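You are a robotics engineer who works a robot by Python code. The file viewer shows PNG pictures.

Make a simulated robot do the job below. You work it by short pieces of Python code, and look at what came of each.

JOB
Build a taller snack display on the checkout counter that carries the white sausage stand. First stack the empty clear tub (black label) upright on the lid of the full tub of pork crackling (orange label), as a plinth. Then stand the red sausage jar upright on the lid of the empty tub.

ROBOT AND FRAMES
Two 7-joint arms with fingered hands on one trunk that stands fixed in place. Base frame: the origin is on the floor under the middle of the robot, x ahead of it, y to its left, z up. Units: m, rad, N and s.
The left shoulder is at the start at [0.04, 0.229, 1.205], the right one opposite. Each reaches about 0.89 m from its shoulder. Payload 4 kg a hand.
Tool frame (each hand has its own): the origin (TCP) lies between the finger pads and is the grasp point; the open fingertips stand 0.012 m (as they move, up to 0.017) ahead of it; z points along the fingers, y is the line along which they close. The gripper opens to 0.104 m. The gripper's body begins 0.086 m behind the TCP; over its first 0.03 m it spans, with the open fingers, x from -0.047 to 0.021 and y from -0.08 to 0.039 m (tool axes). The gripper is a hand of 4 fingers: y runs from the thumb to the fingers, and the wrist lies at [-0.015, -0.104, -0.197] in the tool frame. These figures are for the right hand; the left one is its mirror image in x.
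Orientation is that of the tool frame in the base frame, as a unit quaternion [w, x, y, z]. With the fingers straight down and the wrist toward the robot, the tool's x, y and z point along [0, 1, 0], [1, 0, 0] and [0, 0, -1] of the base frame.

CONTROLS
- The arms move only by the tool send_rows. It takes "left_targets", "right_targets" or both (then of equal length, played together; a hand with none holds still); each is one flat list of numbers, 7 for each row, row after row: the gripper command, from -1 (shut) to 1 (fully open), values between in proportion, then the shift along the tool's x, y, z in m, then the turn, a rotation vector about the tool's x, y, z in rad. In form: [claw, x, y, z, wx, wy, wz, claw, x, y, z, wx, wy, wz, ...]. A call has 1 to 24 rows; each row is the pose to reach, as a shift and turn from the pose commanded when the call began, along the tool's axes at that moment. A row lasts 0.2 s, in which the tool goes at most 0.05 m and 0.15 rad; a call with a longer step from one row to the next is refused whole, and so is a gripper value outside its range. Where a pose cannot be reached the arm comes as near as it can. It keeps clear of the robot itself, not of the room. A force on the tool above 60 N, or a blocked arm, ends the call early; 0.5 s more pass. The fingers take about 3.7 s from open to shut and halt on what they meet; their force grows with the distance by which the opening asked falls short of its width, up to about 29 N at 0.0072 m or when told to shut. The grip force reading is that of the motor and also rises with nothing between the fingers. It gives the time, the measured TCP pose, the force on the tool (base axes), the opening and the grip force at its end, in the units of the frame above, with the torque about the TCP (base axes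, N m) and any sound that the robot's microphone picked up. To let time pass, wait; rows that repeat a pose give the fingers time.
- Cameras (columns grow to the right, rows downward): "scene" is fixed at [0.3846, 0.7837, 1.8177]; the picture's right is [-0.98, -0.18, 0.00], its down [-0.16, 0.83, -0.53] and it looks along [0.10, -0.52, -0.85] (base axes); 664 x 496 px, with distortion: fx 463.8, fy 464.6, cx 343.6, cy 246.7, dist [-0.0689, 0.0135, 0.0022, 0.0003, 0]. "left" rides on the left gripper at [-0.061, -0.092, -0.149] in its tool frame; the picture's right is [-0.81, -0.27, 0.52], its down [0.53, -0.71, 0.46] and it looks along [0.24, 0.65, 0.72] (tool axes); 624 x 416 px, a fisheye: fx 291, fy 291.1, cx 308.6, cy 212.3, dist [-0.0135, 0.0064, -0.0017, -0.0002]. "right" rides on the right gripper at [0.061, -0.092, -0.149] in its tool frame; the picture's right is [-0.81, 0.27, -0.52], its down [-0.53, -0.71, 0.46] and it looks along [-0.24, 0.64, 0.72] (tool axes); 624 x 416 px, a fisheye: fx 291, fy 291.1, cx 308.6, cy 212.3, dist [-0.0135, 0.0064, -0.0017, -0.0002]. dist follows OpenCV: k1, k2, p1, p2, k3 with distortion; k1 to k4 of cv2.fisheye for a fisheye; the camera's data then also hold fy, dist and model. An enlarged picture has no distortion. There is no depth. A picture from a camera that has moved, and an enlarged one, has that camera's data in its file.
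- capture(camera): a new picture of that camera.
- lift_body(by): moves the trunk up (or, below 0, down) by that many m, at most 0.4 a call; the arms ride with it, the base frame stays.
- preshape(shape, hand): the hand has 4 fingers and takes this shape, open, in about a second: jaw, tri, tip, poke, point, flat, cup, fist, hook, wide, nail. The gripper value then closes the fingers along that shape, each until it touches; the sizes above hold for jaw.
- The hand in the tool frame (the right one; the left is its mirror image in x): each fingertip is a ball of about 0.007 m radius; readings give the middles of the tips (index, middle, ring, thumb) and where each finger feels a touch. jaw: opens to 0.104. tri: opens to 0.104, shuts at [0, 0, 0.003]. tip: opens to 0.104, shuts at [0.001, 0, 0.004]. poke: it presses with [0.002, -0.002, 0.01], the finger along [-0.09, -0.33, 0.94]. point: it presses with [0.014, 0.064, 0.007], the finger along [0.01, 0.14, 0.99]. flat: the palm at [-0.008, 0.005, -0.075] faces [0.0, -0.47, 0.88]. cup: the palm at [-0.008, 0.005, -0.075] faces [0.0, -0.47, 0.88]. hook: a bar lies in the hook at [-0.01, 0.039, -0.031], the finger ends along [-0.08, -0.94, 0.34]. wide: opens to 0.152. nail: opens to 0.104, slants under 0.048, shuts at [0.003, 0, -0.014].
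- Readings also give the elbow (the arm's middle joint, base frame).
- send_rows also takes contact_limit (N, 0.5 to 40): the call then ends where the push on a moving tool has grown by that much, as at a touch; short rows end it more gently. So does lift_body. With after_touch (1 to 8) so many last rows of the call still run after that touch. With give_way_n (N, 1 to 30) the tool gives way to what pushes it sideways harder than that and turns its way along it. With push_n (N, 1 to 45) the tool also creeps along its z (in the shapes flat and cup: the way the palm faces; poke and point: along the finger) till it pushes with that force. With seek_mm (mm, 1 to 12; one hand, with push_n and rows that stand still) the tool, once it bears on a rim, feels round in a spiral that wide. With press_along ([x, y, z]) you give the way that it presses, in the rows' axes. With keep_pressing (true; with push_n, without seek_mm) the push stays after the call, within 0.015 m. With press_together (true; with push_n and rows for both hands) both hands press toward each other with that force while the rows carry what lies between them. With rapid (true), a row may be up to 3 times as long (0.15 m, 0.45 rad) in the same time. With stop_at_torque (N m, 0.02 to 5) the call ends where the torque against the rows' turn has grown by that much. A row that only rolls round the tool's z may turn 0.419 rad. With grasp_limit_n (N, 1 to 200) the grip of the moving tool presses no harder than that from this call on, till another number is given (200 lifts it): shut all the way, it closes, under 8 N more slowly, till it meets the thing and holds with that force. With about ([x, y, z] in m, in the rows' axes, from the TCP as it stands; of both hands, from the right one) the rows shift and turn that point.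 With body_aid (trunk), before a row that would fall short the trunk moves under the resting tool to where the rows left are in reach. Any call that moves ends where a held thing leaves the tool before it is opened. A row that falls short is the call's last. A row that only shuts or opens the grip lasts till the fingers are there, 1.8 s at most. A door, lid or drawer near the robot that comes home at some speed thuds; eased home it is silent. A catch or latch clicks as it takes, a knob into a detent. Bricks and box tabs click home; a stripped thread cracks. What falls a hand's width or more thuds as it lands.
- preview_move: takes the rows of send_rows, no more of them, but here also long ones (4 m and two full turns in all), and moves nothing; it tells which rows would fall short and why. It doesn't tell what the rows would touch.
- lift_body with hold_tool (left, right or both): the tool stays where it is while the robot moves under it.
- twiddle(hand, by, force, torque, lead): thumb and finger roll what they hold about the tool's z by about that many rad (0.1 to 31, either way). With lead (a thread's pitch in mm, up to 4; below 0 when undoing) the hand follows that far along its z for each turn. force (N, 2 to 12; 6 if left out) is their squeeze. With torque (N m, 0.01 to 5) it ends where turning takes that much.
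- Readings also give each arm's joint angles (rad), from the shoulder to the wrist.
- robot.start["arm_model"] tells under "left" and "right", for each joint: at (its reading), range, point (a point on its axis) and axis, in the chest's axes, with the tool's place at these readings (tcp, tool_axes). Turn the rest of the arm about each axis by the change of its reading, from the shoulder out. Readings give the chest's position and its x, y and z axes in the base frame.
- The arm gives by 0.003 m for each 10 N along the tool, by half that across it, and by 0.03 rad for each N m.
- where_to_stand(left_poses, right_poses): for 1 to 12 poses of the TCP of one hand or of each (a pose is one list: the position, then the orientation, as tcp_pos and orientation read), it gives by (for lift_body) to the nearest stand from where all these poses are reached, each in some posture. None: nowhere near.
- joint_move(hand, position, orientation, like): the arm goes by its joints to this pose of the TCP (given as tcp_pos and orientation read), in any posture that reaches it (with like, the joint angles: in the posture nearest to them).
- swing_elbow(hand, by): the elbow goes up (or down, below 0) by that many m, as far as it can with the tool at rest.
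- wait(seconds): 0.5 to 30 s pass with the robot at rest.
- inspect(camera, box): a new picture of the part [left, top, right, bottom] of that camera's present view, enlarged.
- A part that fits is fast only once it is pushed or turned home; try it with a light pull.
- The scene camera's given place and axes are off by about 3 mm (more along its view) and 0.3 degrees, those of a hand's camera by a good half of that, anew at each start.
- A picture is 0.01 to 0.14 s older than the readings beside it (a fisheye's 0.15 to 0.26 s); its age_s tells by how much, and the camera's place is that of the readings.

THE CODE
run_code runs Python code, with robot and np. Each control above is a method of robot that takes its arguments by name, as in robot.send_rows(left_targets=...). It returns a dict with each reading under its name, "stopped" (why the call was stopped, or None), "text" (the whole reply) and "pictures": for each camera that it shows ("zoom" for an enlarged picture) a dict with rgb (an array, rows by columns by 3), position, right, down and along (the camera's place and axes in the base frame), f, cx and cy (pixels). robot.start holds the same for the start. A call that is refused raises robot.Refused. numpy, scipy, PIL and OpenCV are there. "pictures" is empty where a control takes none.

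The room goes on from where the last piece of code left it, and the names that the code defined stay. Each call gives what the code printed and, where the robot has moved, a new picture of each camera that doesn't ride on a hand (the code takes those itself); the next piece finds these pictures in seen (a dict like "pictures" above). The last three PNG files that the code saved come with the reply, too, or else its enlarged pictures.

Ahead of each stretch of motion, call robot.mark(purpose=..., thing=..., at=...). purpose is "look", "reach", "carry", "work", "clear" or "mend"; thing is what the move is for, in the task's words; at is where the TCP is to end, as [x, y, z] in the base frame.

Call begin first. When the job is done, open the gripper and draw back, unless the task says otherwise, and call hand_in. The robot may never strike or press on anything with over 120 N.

Request:
begin()

```text
The code runs in /workdir/runs/start0.
time_s: 0.0
left_tcp_pos: [0.2801, 0.3548, 1.227]
left_orientation: [0.001, 0.707, 0.708, -0.001]
left_force: [0.8, 0.2, -0.2]
left_ft_torque: [0.01, 0.02, 0.0]
left_gripper_width: 0.1037
left_grasp_force: 0.0
left_shape: jaw
left_fingertips: [[-0.0064, 0.0579, 0.0032], [0.0111, 0.0586, 0.0033], [0.0284, 0.0605, 0.0001], [-0.0002, -0.0588, 0.0024]]
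left_joint angles: [1.042, 2.131, -0.258, 2.431, 2.051, -1.297, 0.616]
left_elbow: [-0.0977, 0.5227, 1.3233]
right_tcp_pos: [0.4537, 0.0263, 1.2578]
right_orientation: [0.0, 0.707, 0.707, -0.001]
right_force: [0.1, 0.4, 0.0]
right_ft_torque: [-0.02, 0.01, 0.01]
right_gripper_width: 0.1039
right_grasp_force: 0.1
right_shape: jaw
right_fingertips: [[0.0066, 0.0581, 0.0037], [-0.0108, 0.0592, 0.0041], [-0.0281, 0.0592, -0.0001], [-0.0002, -0.059, 0.0023]]
right_joint angles: [2.175, 0.295, -1.44, 1.822, -1.593, 1.698, -1.62]
right_elbow: [0.3106, -0.3006, 1.4001]
trunk travel left (down, up): [-0.411, 0.096]
chest position: [0.0163, 0.0, 1.2056]
chest axes: [[0.9999, -0.0001, -0.0132], [0.0001, 1.0, 0.0], [0.0132, 0.0, 0.9999]]
at 0 s; pictures: scene
```

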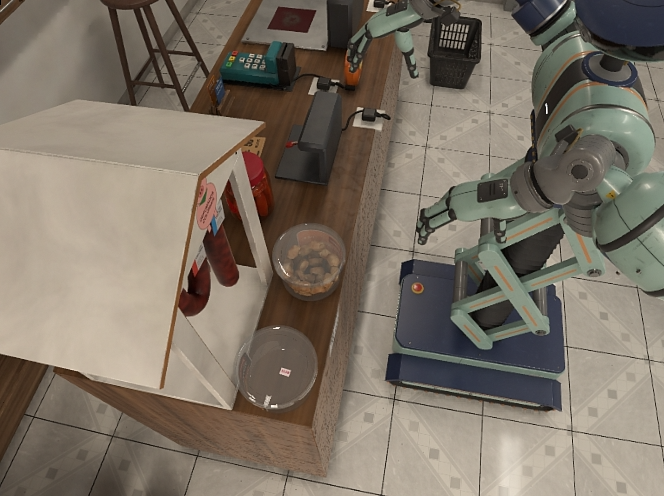

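```python
from PIL import Image
import json
print(robot.start.keys())
print(robot.start['text'])
print(robot.start['arm_model'])
def save(p,name,scale=1):
    im=Image.fromarray(np.asarray(p['rgb']).astype(np.uint8))
    if scale!=1: im=im.resize((int(im.width*scale),int(im.height*scale)),Image.LANCZOS)
    im.save(name)
S0=robot.capture(camera='scene')['pictures']['scene']
print({k:v for k,v in S0.items() if k!='rgb'})
L0=robot.capture(camera='left')['pictures']['left']
R0=robot.capture(camera='right')['pictures']['right']
print({k:v for k,v in L0.items() if k!='rgb'})
print({k:v for k,v in R0.items() if k!='rgb'})
save(S0,'s0.png',2);save(L0,'l0.png',2);save(R0,'r0.png',2)
```

```text
dict_keys(['stopped', 'text', 'time_s', 'left_tcp_pos', 'left_orientation', 'left_force', 'left_ft_torque', 'left_gripper_width', 'left_grasp_force', 'left_shape', 'left_fingertips', 'left_joint angles', 'left_elbow', 'right_tcp_pos', 'right_orientation', 'right_force', 'right_ft_torque', 'right_gripper_width', 'right_grasp_force', 'right_shape', 'right_fingertips', 'right_joint angles', 'right_elbow', 'trunk travel left (down, up)', 'chest position', 'chest axes', 'pictures', 'arm_model'])
time_s: 0.0
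left_tcp_pos: [0.2801, 0.3548, 1.227]
left_orientation: [0.001, 0.707, 0.708, -0.001]
left_force: [0.8, 0.2, -0.2]
left_ft_torque: [0.01, 0.02, 0.0]
left_gripper_width: 0.1037
left_grasp_force: 0.0
left_shape: jaw
left_fingertips: [[-0.0064, 0.0579, 0.0032], [0.0111, 0.0586, 0.0033], [0.0284, 0.0605, 0.0001], [-0.0002, -0.0588, 0.0024]]
left_joint angles: [1.042, 2.131, -0.258, 2.431, 2.051, -1.297, 0.616]
left_elbow: [-0.0977, 0.5227, 1.3233]
right_tcp_pos: [0.4537, 0.0263, 1.2578]
right_orientation: [0.0, 0.707, 0.707, -0.001]
right_force: [0.1, 0.4, 0.0]
right_ft_torque: [-0.02, 0.01, 0.01]
right_gripper_width: 0.1039
right_grasp_force: 0.1
right_shape: jaw
right_fingertips: [[0.0066, 0.0581, 0.0037], [-0.0108, 0.0592, 0.0041], [-0.0281, 0.0592, -0.0001], [-0.0002, -0.059, 0.0023]]
right_joint angles: [2.175, 0.295, -1.44, 1.822, -1.593, 1.698, -1.62]
right_elbow: [0.3106, -0.3006, 1.4001]
trunk travel left (down, up): [-0.411, 0.096]
chest position: [0.0163, 0.0, 1.2056]
chest axes: [[0.9999, -0.0001, -0.0132], [0.0001, 1.0, 0.0], [0.0132, 0.0, 0.9999]]
{'left': {'at': [1.04249, 2.13105, -0.25813, 2.43142, 2.04989, -1.29765, 0.6154], 'range': [[-1.15192, 2.96706], [-0.40143, 2.56563], [-2.56563, 2.56563], [0.03491, 2.51327], [-2.86234, 2.86234], [-2.00713, 2.00713], [-3.00197, 3.00197]], 'point': [[0.024, 0.1579, 0.0007], [0.024, 0.2289, 0.0007], [-0.0238, 0.3164, 0.0278], [-0.1151, 0.5248, 0.1132], [-0.0298, 0.4889, 0.1637], [0.1384, 0.37, 0.2239], [0.1727, 0.37, 0.1809]], 'axis': [[0.0, -1.0, 0.0], [0.4926, 0.0, 0.8703], [0.4624, -0.8471, -0.2618], [0.5871, 0.5138, -0.6256], [-0.7838, 0.5539, -0.2807], [-0.4502, -0.8182, -0.3575], [-0.6233, 0.0013, 0.782]], 'slides': [False, False, False, False, False, False, False], 'tcp': [0.2482, 0.3546, 0.0296], 'tool_axes': [[-0.0015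, 1.0, -0.0028], [0.9996, 0.0016, 0.0272], [0.0272, -0.0028, -0.9996]]}, 'right': {'at': [2.17451, 0.29479, -1.4392, 1.8216, -1.59436, 1.69751, -1.62019], 'range': [[-1.15192, 2.96706], [-0.40143, 2.56563], [-2.56563, 2.56563], [0.03491, 2.51327], [-2.86234, 2.86234], [-2.00713, 2.00713], [-3.00197, 3.00197]], 'point': [[0.024, -0.158, 0.0007], [0.024, -0.2289, 0.0007], [0.1047, -0.259, 0.0579], [0.2977, -0.3002, 0.1998], [0.3179, -0.2016, 0.231], [0.3094, 0.011, 0.2584], [0.3437, 0.0109, 0.2154]], 'axis': [[0.0, -1.0, 0.0], [0.5786, 0.0, -0.8156], [0.7804, -0.2906, 0.5536], [-0.6047, -0.1256, 0.7865], [-0.0397, 0.991, 0.1277], [-0.781, 0.049, -0.6226], [0.6232, -0.0017, -0.782]], 'slides': [False, False, False, False, False, False, False], 'tcp': [0.4192, 0.0256, 0.0641], 'tool_axes': [[0.0008, 1.0, -0.0016], [0.9996, -0.0008, 0.0271], [0.0271, -0.0016, -0.9996]]}}
{'position': array([0.3846, 0.7837, 1.8177]), 'right': array([-0.9829, -0.1839,  0.    ]), 'down': array([-0.1556,  0.8317, -0.5329]), 'along': array([ 0.098 , -0.5239, -0.8461]), 'f': 463.8, 'cx': 343.6, 'cy': 246.7, 'fy': 464.6, 'dist': array([-0.0689,  0.0135,  0.0022,  0.0003,  0.    ]), 'model': 'radial', 'age_s': 0.021}
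{'position': array([0.1897, 0.2933, 1.3772]), 'right': array([-0.2724, -0.8129, -0.5148]), 'down': array([-0.7141,  0.5294, -0.4581]), 'along': array([ 0.645 ,  0.2429, -0.7246]), 'f': 291.0, 'cx': 308.6, 'cy': 212.3, 'fy': 291.1, 'dist': array([-0.0135,  0.0064, -0.0017, -0.0002]), 'model': 'fisheye', 'age_s': 0.231}
{'position': array([0.3602, 0.0883, 1.407 ]), 'right': array([ 0.2743, -0.809 ,  0.5198]), 'down': array([-0.7121, -0.5342, -0.4556]), 'along': array([ 0.6463, -0.2453, -0.7226]), 'f': 291.0, 'cx': 308.6, 'cy': 212.3, 'fy': 291.1, 'dist': array([-0.0135,  0.0064, -0.0017, -0.0002]), 'model': 'fisheye', 'age_s': 0.258}
at 0 s; pictures: s0.png, l0.png, r0.png
```

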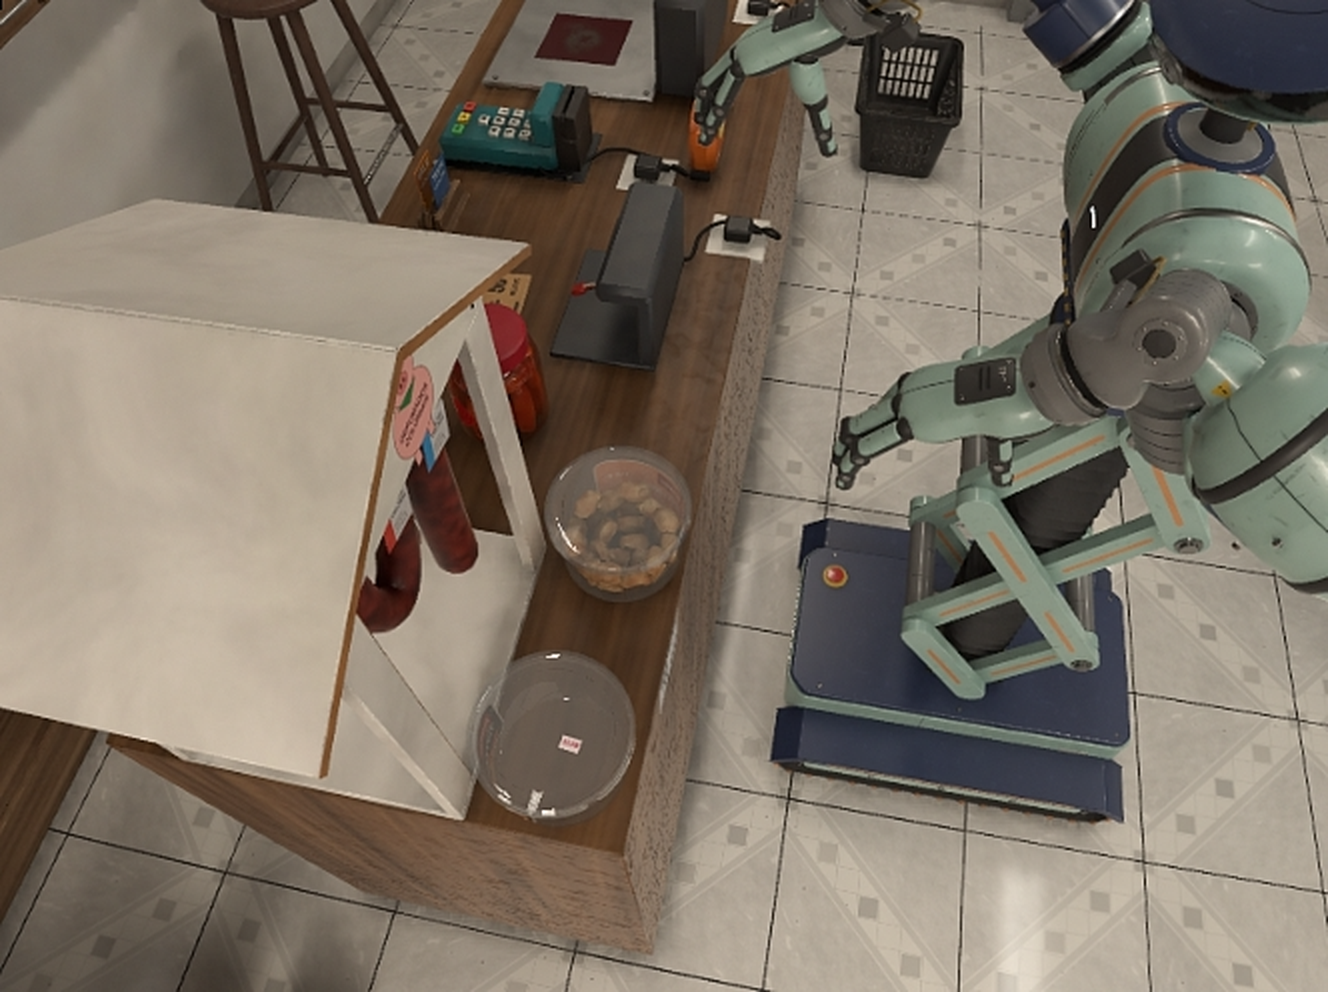

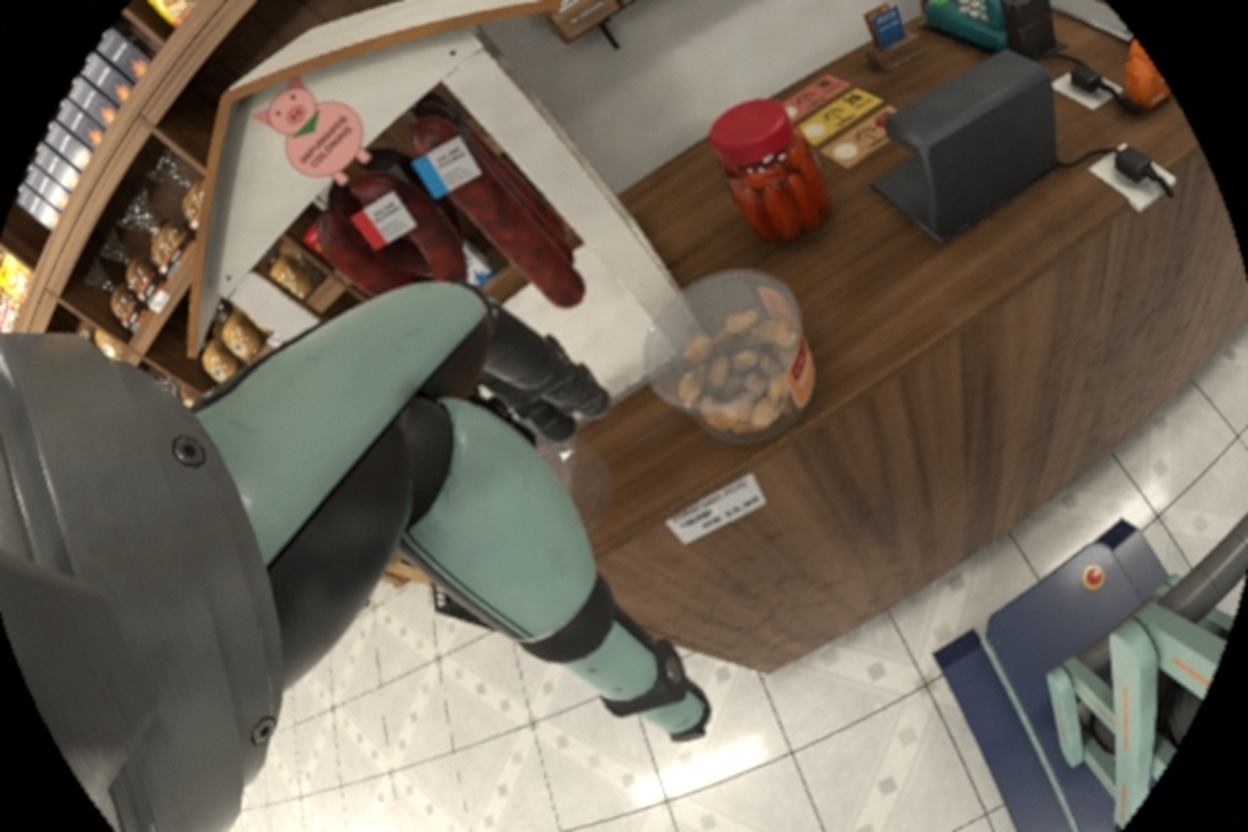

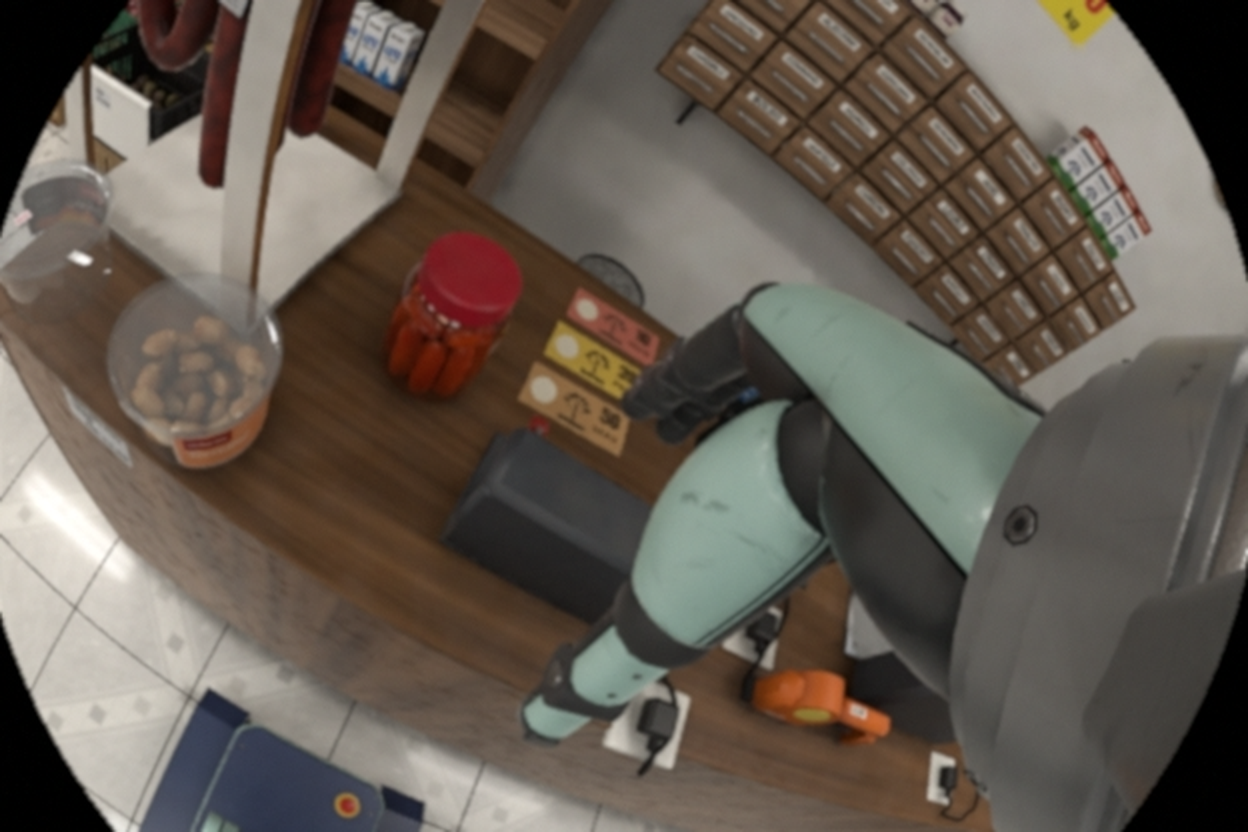

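```python
def zoom(cam,box,name):
    p=robot.inspect(camera=cam,box=box)['pictures']['zoom']
    save(p,name)
    print(name,p['rgb'].shape,{k:v for k,v in p.items() if k!='rgb'})
    return p
ZS_e=zoom('scene',[222,310,334,422],'zs_e.png')
ZS_f=zoom('scene',[254,205,366,317],'zs_f.png')
ZS_j=zoom('scene',[200,125,312,237],'zs_j.png')
```

```text
zs_e.png (498, 664, 3) {'position': array([0.3846, 0.7837, 1.8177]), 'right': array([-0.9829, -0.1839,  0.    ]), 'down': array([-0.1556,  0.8317, -0.5329]), 'along': array([ 0.098 , -0.5239, -0.8461]), 'f': 2029.2, 'cx': 622.4, 'cy': -276.6, 'age_s': 0.021}
zs_f.png (498, 664, 3) {'position': array([0.3846, 0.7837, 1.8177]), 'right': array([-0.9829, -0.1839,  0.    ]), 'down': array([-0.1556,  0.8317, -0.5329]), 'along': array([ 0.098 , -0.5239, -0.8461]), 'f': 2059.2, 'cx': 481.9, 'cy': 185.5, 'age_s': 0.021}
zs_j.png (498, 664, 3) {'position': array([0.3846, 0.7837, 1.8177]), 'right': array([-0.9829, -0.1839,  0.    ]), 'down': array([-0.1556,  0.8317, -0.5329]), 'along': array([ 0.098 , -0.5239, -0.8461]), 'f': 2035.4, 'cx': 720.6, 'cy': 540.5, 'age_s': 0.021}
at 0 s; pictures: zs_e.png, zs_f.png, zs_j.png
```

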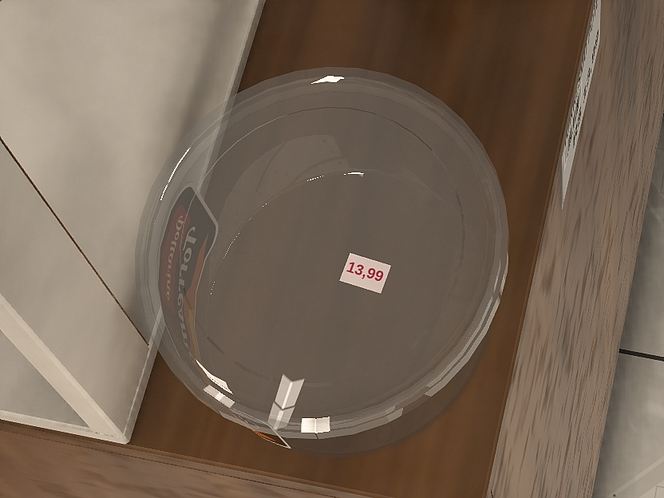

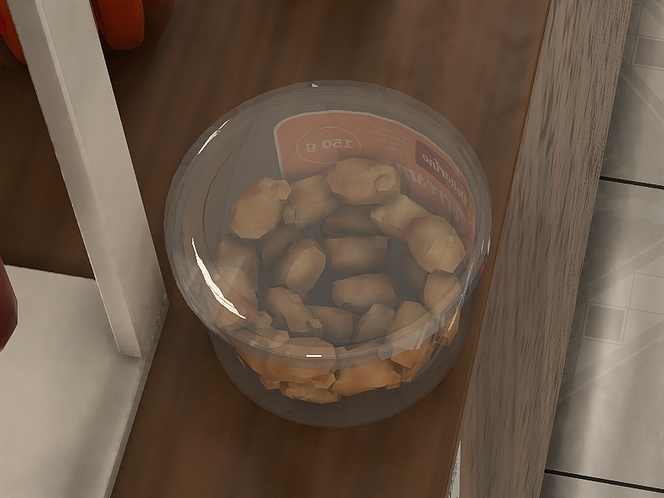

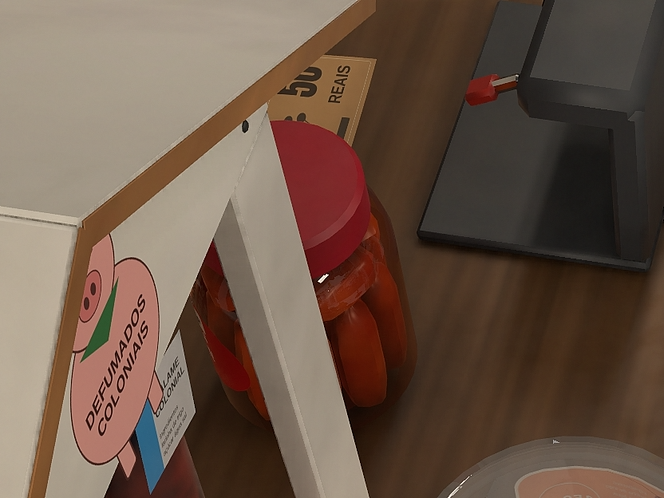

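```python
ZR_e=zoom('right',[0,65,100,165],'zr_e.png')
ZR_f=zoom('right',[40,125,160,245],'zr_f.png')
ZR_j=zoom('right',[175,105,280,210],'zr_j.png')
```

```text
zr_e.png (624, 624, 3) {'position': array([0.3602, 0.0883, 1.407 ]), 'right': array([ 0.2743, -0.809 ,  0.5198]), 'down': array([-0.7121, -0.5342, -0.4556]), 'along': array([ 0.6463, -0.2453, -0.7226]), 'f': 321.1, 'cx': 688.5, 'cy': 688.5, 'age_s': 0.258}
zr_f.png (624, 624, 3) {'position': array([0.3602, 0.0883, 1.407 ]), 'right': array([ 0.2743, -0.809 ,  0.5198]), 'down': array([-0.7121, -0.5342, -0.4556]), 'along': array([ 0.6463, -0.2453, -0.7226]), 'f': 733.2, 'cx': 1037.8, 'cy': 420.2, 'age_s': 0.258}
zr_j.png (624, 624, 3) {'position': array([0.3602, 0.0883, 1.407 ]), 'right': array([ 0.2743, -0.809 ,  0.5198]), 'down': array([-0.7121, -0.5342, -0.4556]), 'along': array([ 0.6463, -0.2453, -0.7226]), 'f': 1468.8, 'cx': 768.8, 'cy': 626.4, 'age_s': 0.258}
at 0 s; pictures: zr_e.png, zr_f.png, zr_j.png
```

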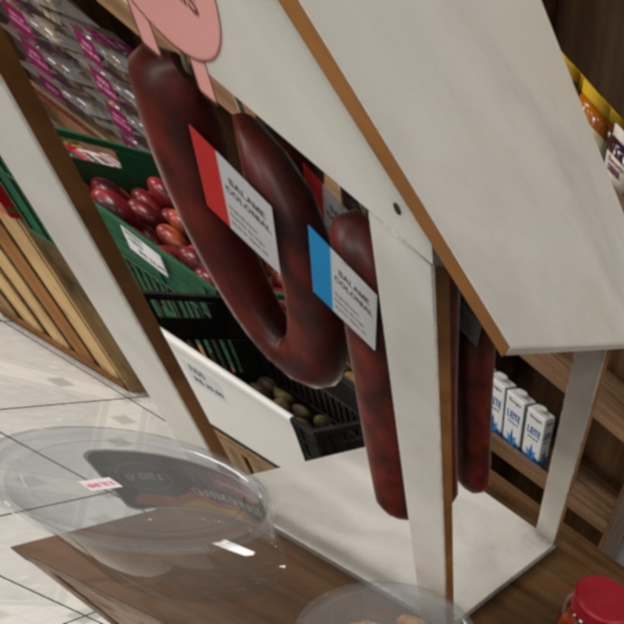

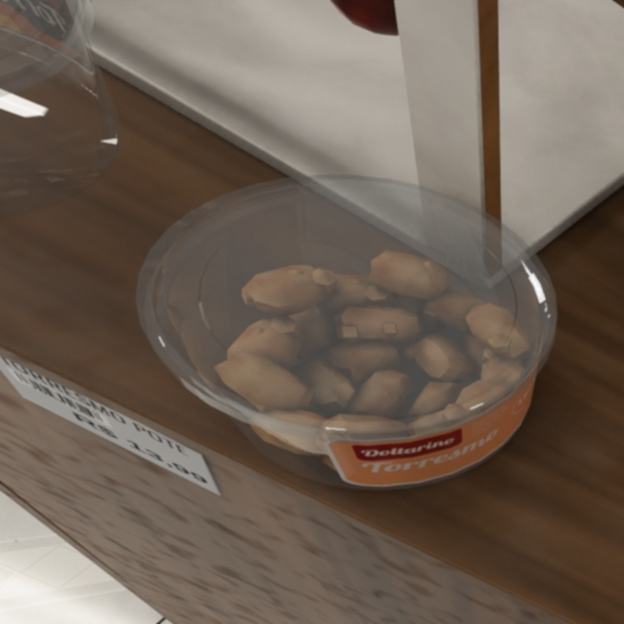

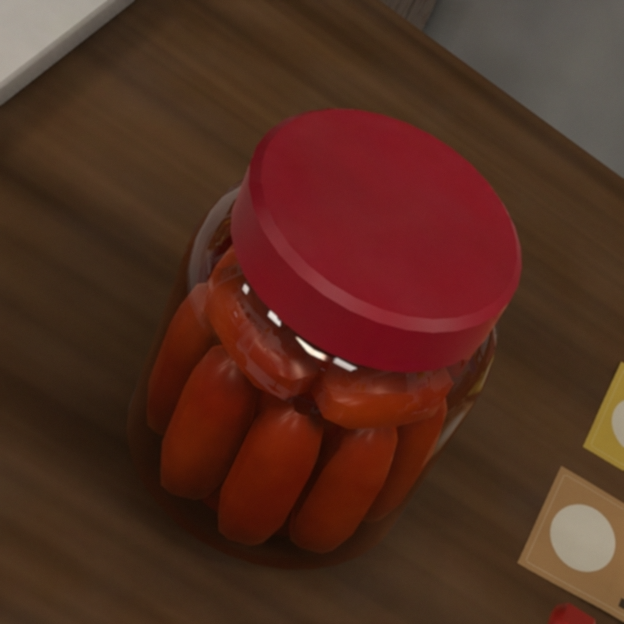

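```python
ZL_e=zoom('left',[245,195,335,285],'zl_e.png')
ZL_f=zoom('left',[310,122,420,232],'zl_f.png')
ZL_j=zoom('left',[340,40,430,130],'zl_j.png')
```

```text
zl_e.png (624, 624, 3) {'position': array([0.1897, 0.2933, 1.3772]), 'right': array([-0.2724, -0.8129, -0.5148]), 'down': array([-0.7141,  0.5294, -0.4581]), 'along': array([ 0.645 ,  0.2429, -0.7246]), 'f': 1948.0, 'cx': 443.1, 'cy': 117.4, 'age_s': 0.231}
zl_f.png (624, 624, 3) {'position': array([0.1897, 0.2933, 1.3772]), 'right': array([-0.2724, -0.8129, -0.5148]), 'down': array([-0.7141,  0.5294, -0.4581]), 'along': array([ 0.645 ,  0.2429, -0.7246]), 'f': 1508.7, 'cx': -7.6, 'cy': 513.7, 'age_s': 0.231}
zl_j.png (624, 624, 3) {'position': array([0.1897, 0.2933, 1.3772]), 'right': array([-0.2724, -0.8129, -0.5148]), 'down': array([-0.7141,  0.5294, -0.4581]), 'along': array([ 0.645 ,  0.2429, -0.7246]), 'f': 1427.9, 'cx': -134.6, 'cy': 1040.7, 'age_s': 0.231}
at 0 s; pictures: zl_e.png, zl_f.png, zl_j.png
```

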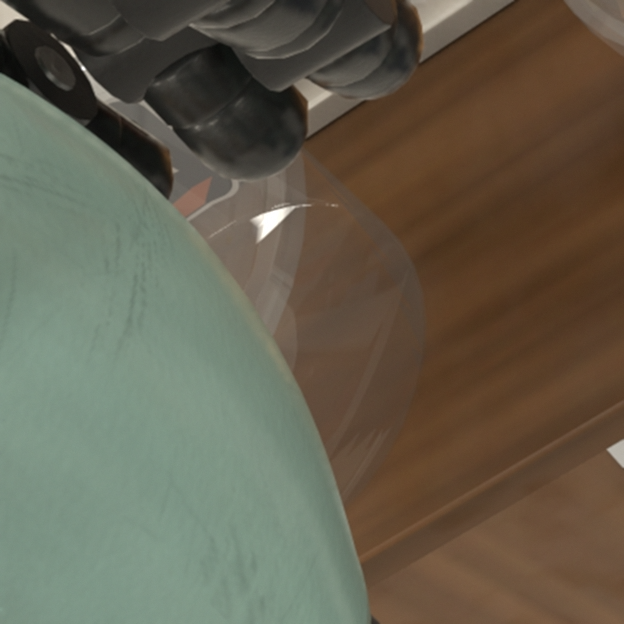

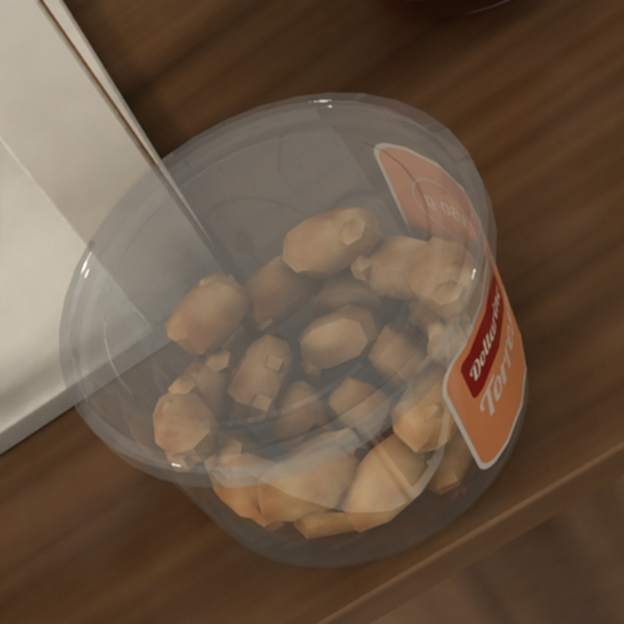

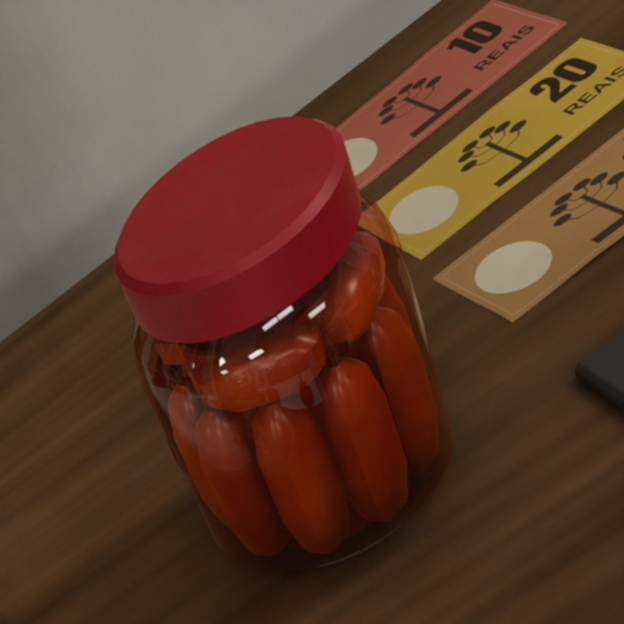

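```python
import cv2
from scipy.optimize import least_squares
from scipy.spatial.transform import Rotation as Rot
def camR(p): return np.array([p['right'],p['down'],p['along']])
def K(p): return np.array([[p['f'],0,p['cx']],[0,p.get('fy',p['f']),p['cy']],[0,0,1.]])
def proj(p,X):
    X=np.atleast_2d(np.array(X,float)); c=(X-p['position'])@camR(p).T
    m=p.get('model')
    if m=='fisheye':
        r=np.hypot(c[:,0],c[:,1]); th=np.arctan2(r,c[:,2]); k=p['dist']
        td=th*(1+k[0]*th**2+k[1]*th**4+k[2]*th**6+k[3]*th**8)
        return np.stack([p['f']*td*c[:,0]/r+p['cx'],p['fy']*td*c[:,1]/r+p['cy']],1)
    d=np.array(p['dist'],float) if m=='radial' else np.zeros(5)
    return cv2.projectPoints(c,np.zeros(3),np.zeros(3),K(p),d)[0][:,0]
def ray(p,uv):
    uv=np.array(uv,float).reshape(-1,1,2); m=p.get('model')
    if m=='fisheye': n=cv2.fisheye.undistortPoints(uv,K(p),np.array(p['dist'],float))
    elif m=='radial': n=cv2.undistortPoints(uv,K(p),np.array(p['dist'],float))
    else: n=cv2.undistortPoints(uv,K(p),None)
    n=n[:,0]; d=np.c_[n,np.ones(len(n))]@camR(p)
    return d/np.linalg.norm(d,axis=1)[:,None]
def onz(p,uv,z):
    d=ray(p,uv); t=(z-p['position'][2])/d[:,2]; return p['position']+d*t[:,None]
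def tri(*obs):
    A=np.zeros((3,3));b=np.zeros(3)
    for p,uv in obs:
        d=ray(p,uv)[0];M=np.eye(3)-np.outer(d,d);A+=M;b+=M@p['position']
    X=np.linalg.solve(A,b)
    return X.round(4),[round(float(np.linalg.norm(np.cross(X-p['position'],ray(p,uv)[0]))),4) for p,uv in obs]
def fitcirc(obs,x0):
    def res(x):
        return np.concatenate([np.linalg.norm(onz(p,uv,x[2])[:,:2]-x[:2],axis=1)-x[3] for p,uv in obs])
    r=least_squares(res,x0);return r.x.round(4),np.abs(r.fun).max().round(4)
print('bill corner',tri((ZR_j,(519,563)),(ZL_j,(513,321))))
print('bill corner2',tri((ZR_j,(562,467)),(ZL_j,(434,278))))
print('stand corner',tri((ZR_f,(492,287)),(ZS_f,(147,364))))
print('price',tri((ZS_e,(365,272)),(ZR_e,(100,484))))
full=[(ZS_f,[(164,225),(180,160),(240,103),(320,80),(400,92),(460,135),(492,210),(470,290),(400,350),(320,368),(240,345),(185,295)]),
(ZR_f,[(137,295),(160,235),(230,192),(330,175),(420,186),(500,225),(556,310),(535,370),(470,415),(350,434),(250,420),(170,365)]),
(ZL_f,[(59,345),(85,250),(160,160),(250,110),(330,93),(420,110),(480,175),(496,240),(130,465),(200,485),(80,415)])]
print('full',fitcirc(full,[.5,.3,1,.07]))
jar=[(ZR_j,[(340,109),(400,122),(470,165),(510,220),(521,265),(495,318),(430,333),(350,315),(280,260),(246,190),(270,133)]),
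(ZL_j,[(115,262),(140,205),(210,145),(290,117),(335,130),(346,165),(310,225),(240,272),(160,295),(125,285)]),
(ZS_j,[(280,121),(330,132),(358,160),(364,200),(345,235),(310,251)])]
print('jar',fitcirc(jar,[.6,.2,1,.045]))
emp=[(ZS_e,[(137,245),(160,165),(230,97),(330,67),(420,88),(480,145),(509,235),(490,325),(420,403),(320,438),(230,415),(160,345)]),
(ZR_e,[(70,426),(150,433),(220,458),(271,505),(250,535),(180,553),(100,545),(20,520),(10,433)])]
print('empty',fitcirc(emp,[.5,.5,1,.07]))
```

```text
bill corner (array([0.7657, 0.0351, 0.9002]), [0.0018, 0.0018])
bill corner2 (array([0.8275, 0.0393, 0.8997]), [0.0016, 0.0016])
stand corner (array([0.6536, 0.3292, 0.8641]), [0.008, 0.008])
price (array([0.5355, 0.5549, 0.9972]), [0.0013, 0.0013])
full (array([0.5502, 0.3024, 0.9956, 0.0778]), np.float64(0.0045))
jar (array([0.7331, 0.1445, 1.0547, 0.0462]), np.float64(0.008))
empty (array([0.5551, 0.5453, 0.9944, 0.078 ]), np.float64(0.0042))
at 0 s; pictures: none, as the robot has not moved
```

```python
def circ(c,r,n=120):
    a=np.linspace(0,2*np.pi,n);return np.c_[c[0]+r*np.cos(a),c[1]+r*np.sin(a),np.full(n,c[2])]
def over(p,curves,name,scale=2,pts=None,gain=1.0):
    im=np.clip(np.asarray(p['rgb']).astype(float)*gain,0,255).astype(np.uint8)
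    im=cv2.resize(im,None,fx=scale,fy=scale,interpolation=cv2.INTER_CUBIC)
    cols=[(0,255,0),(0,255,255),(255,255,0),(255,0,255),(0,128,255),(255,255,255)]
    for i,c in enumerate(curves):
        uv=(proj(p,c)+.5)*scale-.5
        for u in uv:
            if np.all(np.abs(u)<1e4): cv2.circle(im,(int(round(u[0])),int(round(u[1]))),1,cols[i%6],-1)
    Image.fromarray(im).save(name)
over(ZS_e,[circ([.5551,.5453,.9944],.078),circ([.5551,.5453,.9],.065)],'o1.png',gain=1.4)
over(ZS_f,[circ([.5502,.3024,.9956],.078),circ([.5502,.3024,.9],.065)],'o2.png',gain=1.4)
over(ZL_f,[circ([.5502,.3024,.9956],.078),circ([.5502,.3024,.9],.065)],'o3.png',gain=1.4)
```

```text
at 0 s; pictures: o1.png, o2.png, o3.png
```

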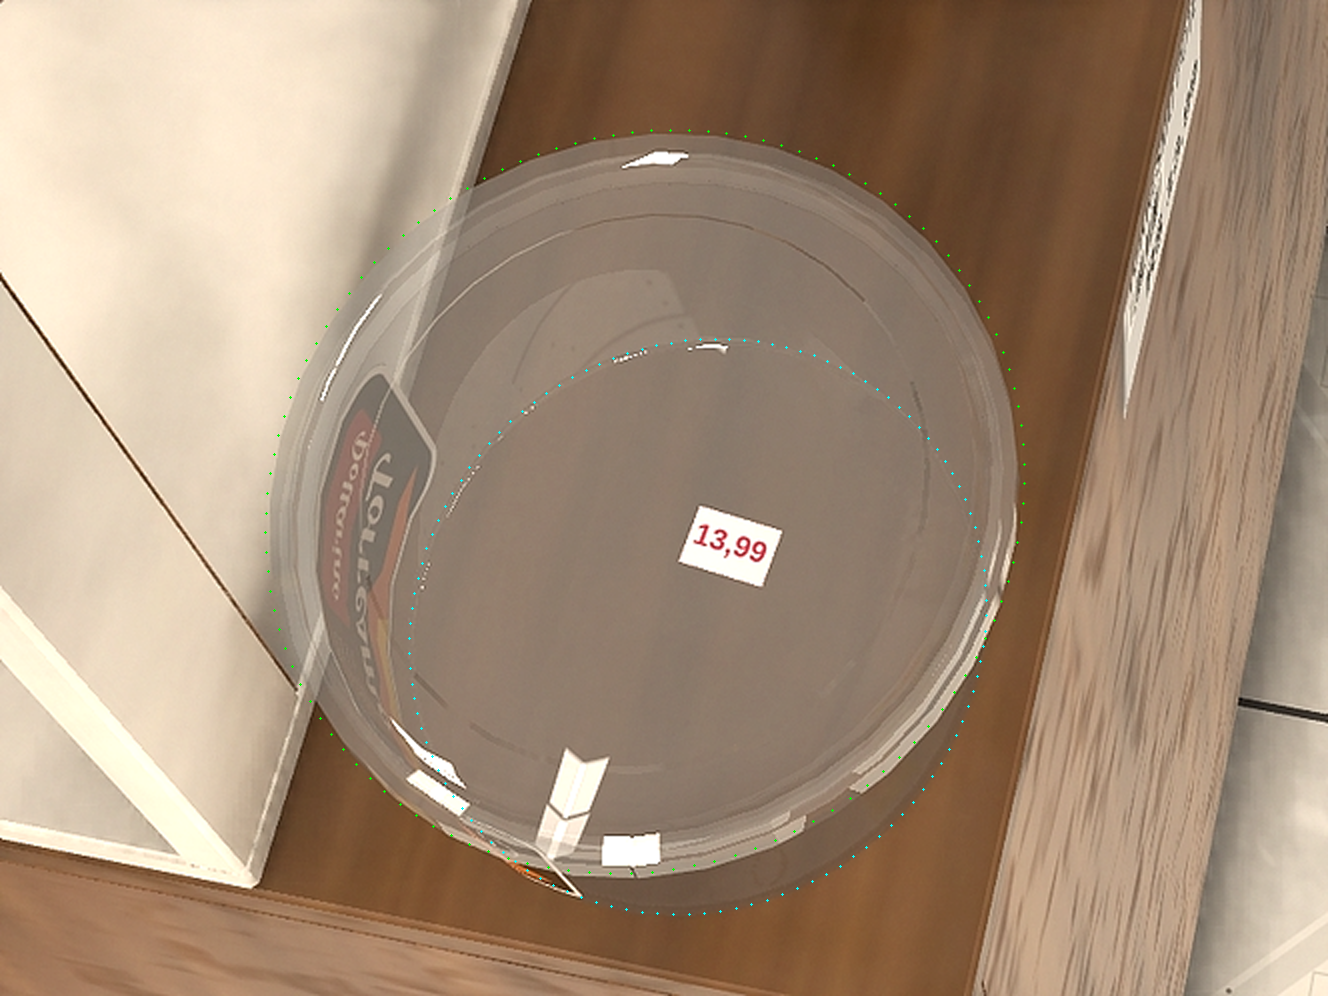

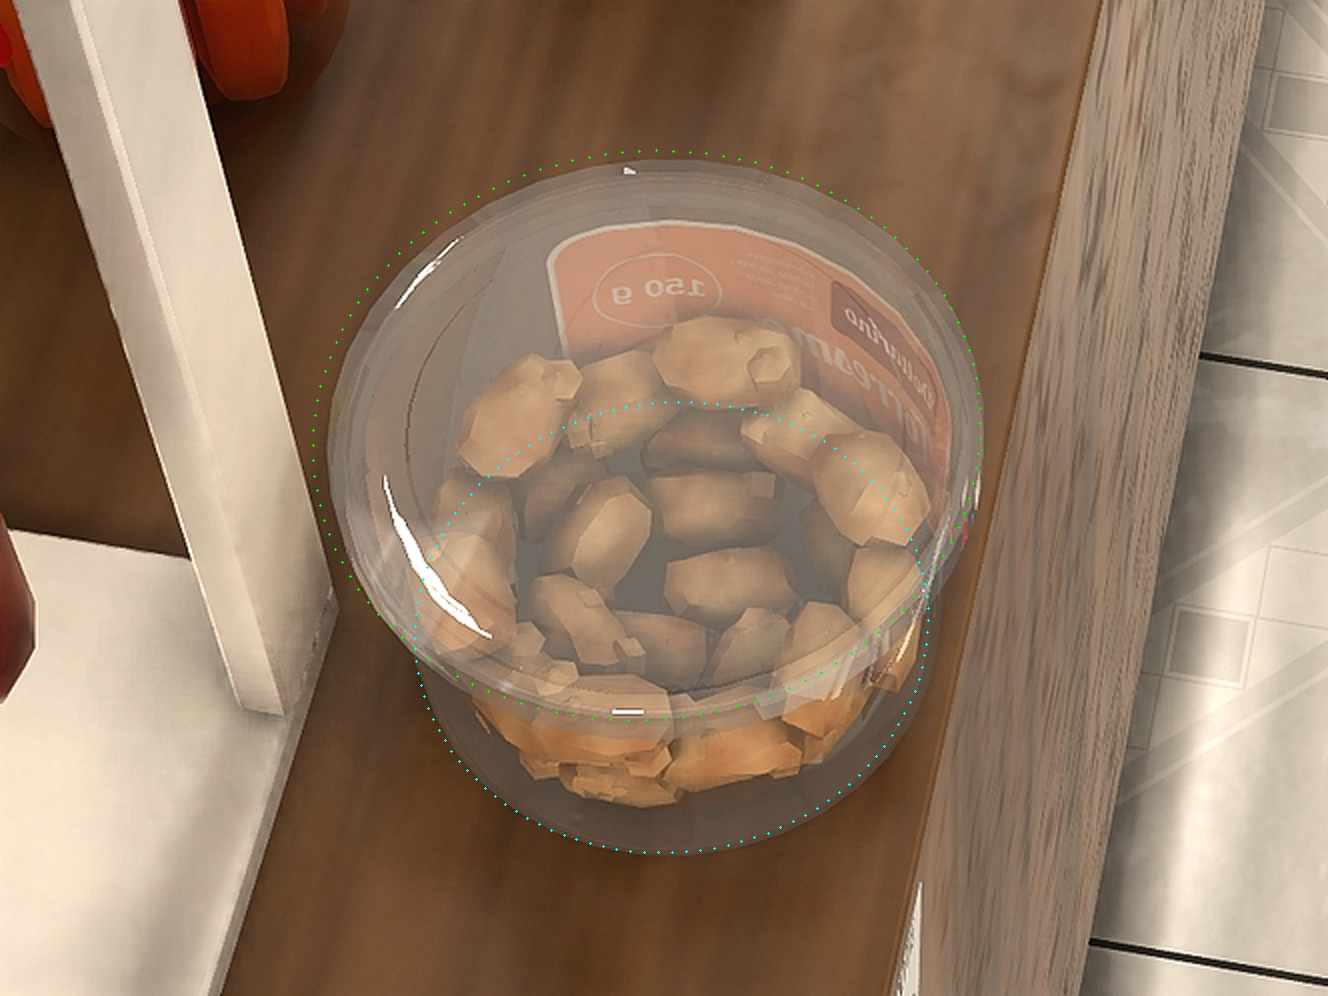

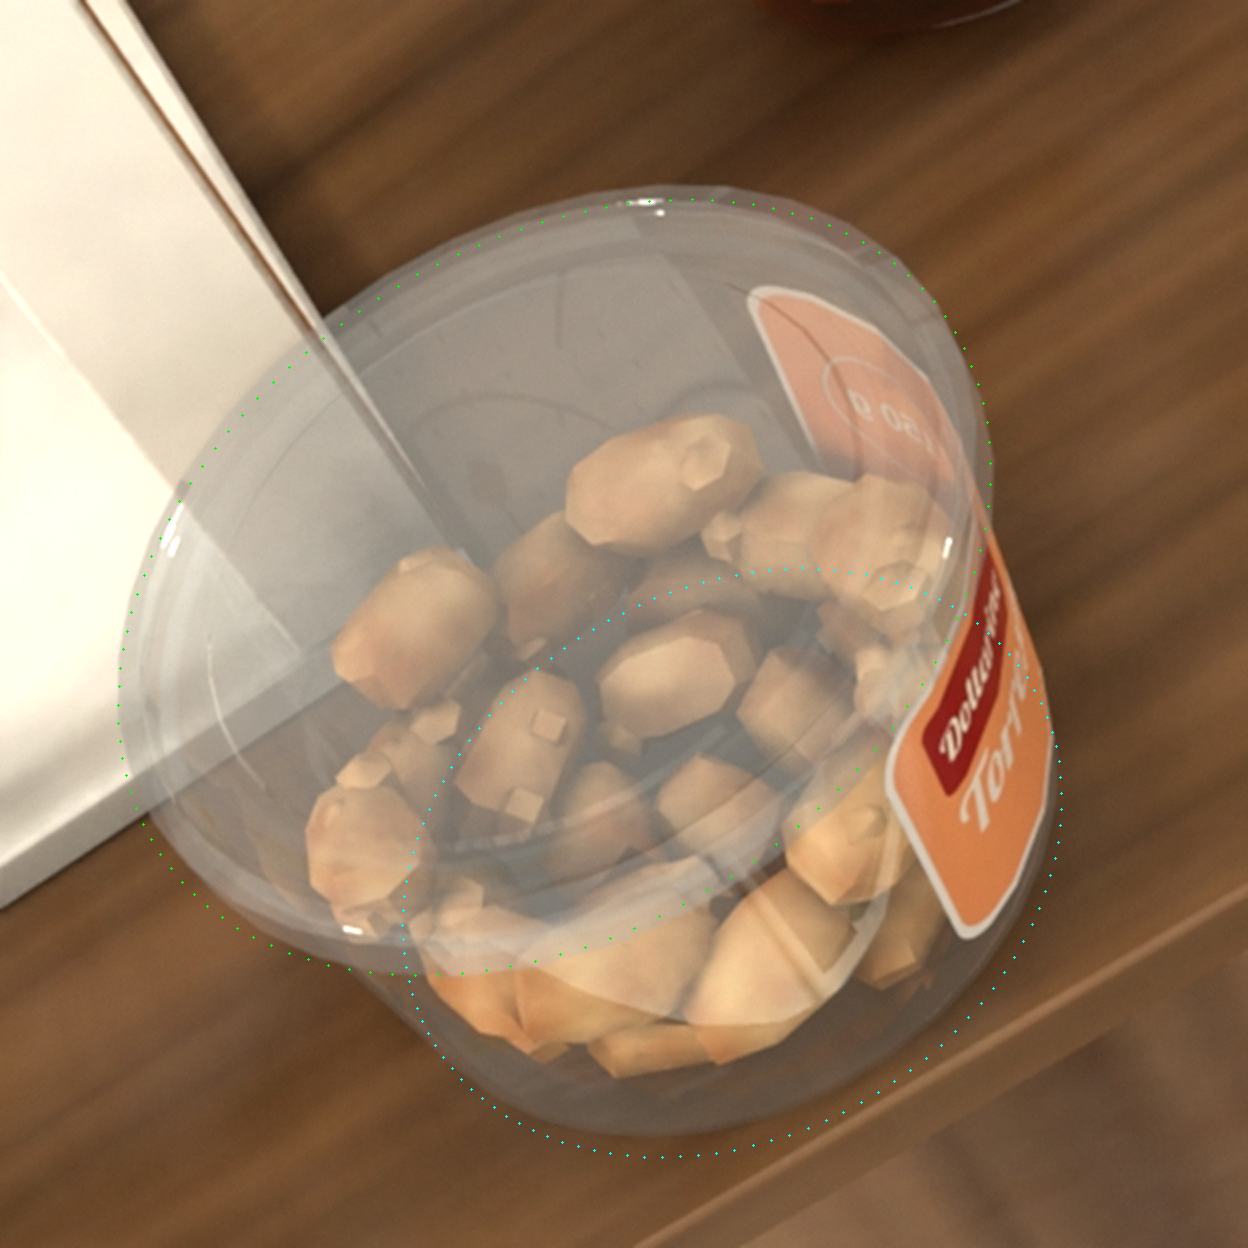

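```python
def zoom(cam,box,name,scale=2,gain=1.0):
    p=robot.inspect(camera=cam,box=[int(b) for b in box])['pictures']['zoom']
    over(p,[],name,scale=scale,gain=gain)
    return p
ZS_a=zoom('scene',[250,80,400,192],'a1.png',gain=1.3)
ZL_a=zoom('left',[420,10,600,140],'a2.png',gain=1.3)
ZR_a=zoom('right',[205,190,400,390],'a3.png',gain=1.3)
```

```text
at 0 s; pictures: a1.png, a2.png, a3.png
```

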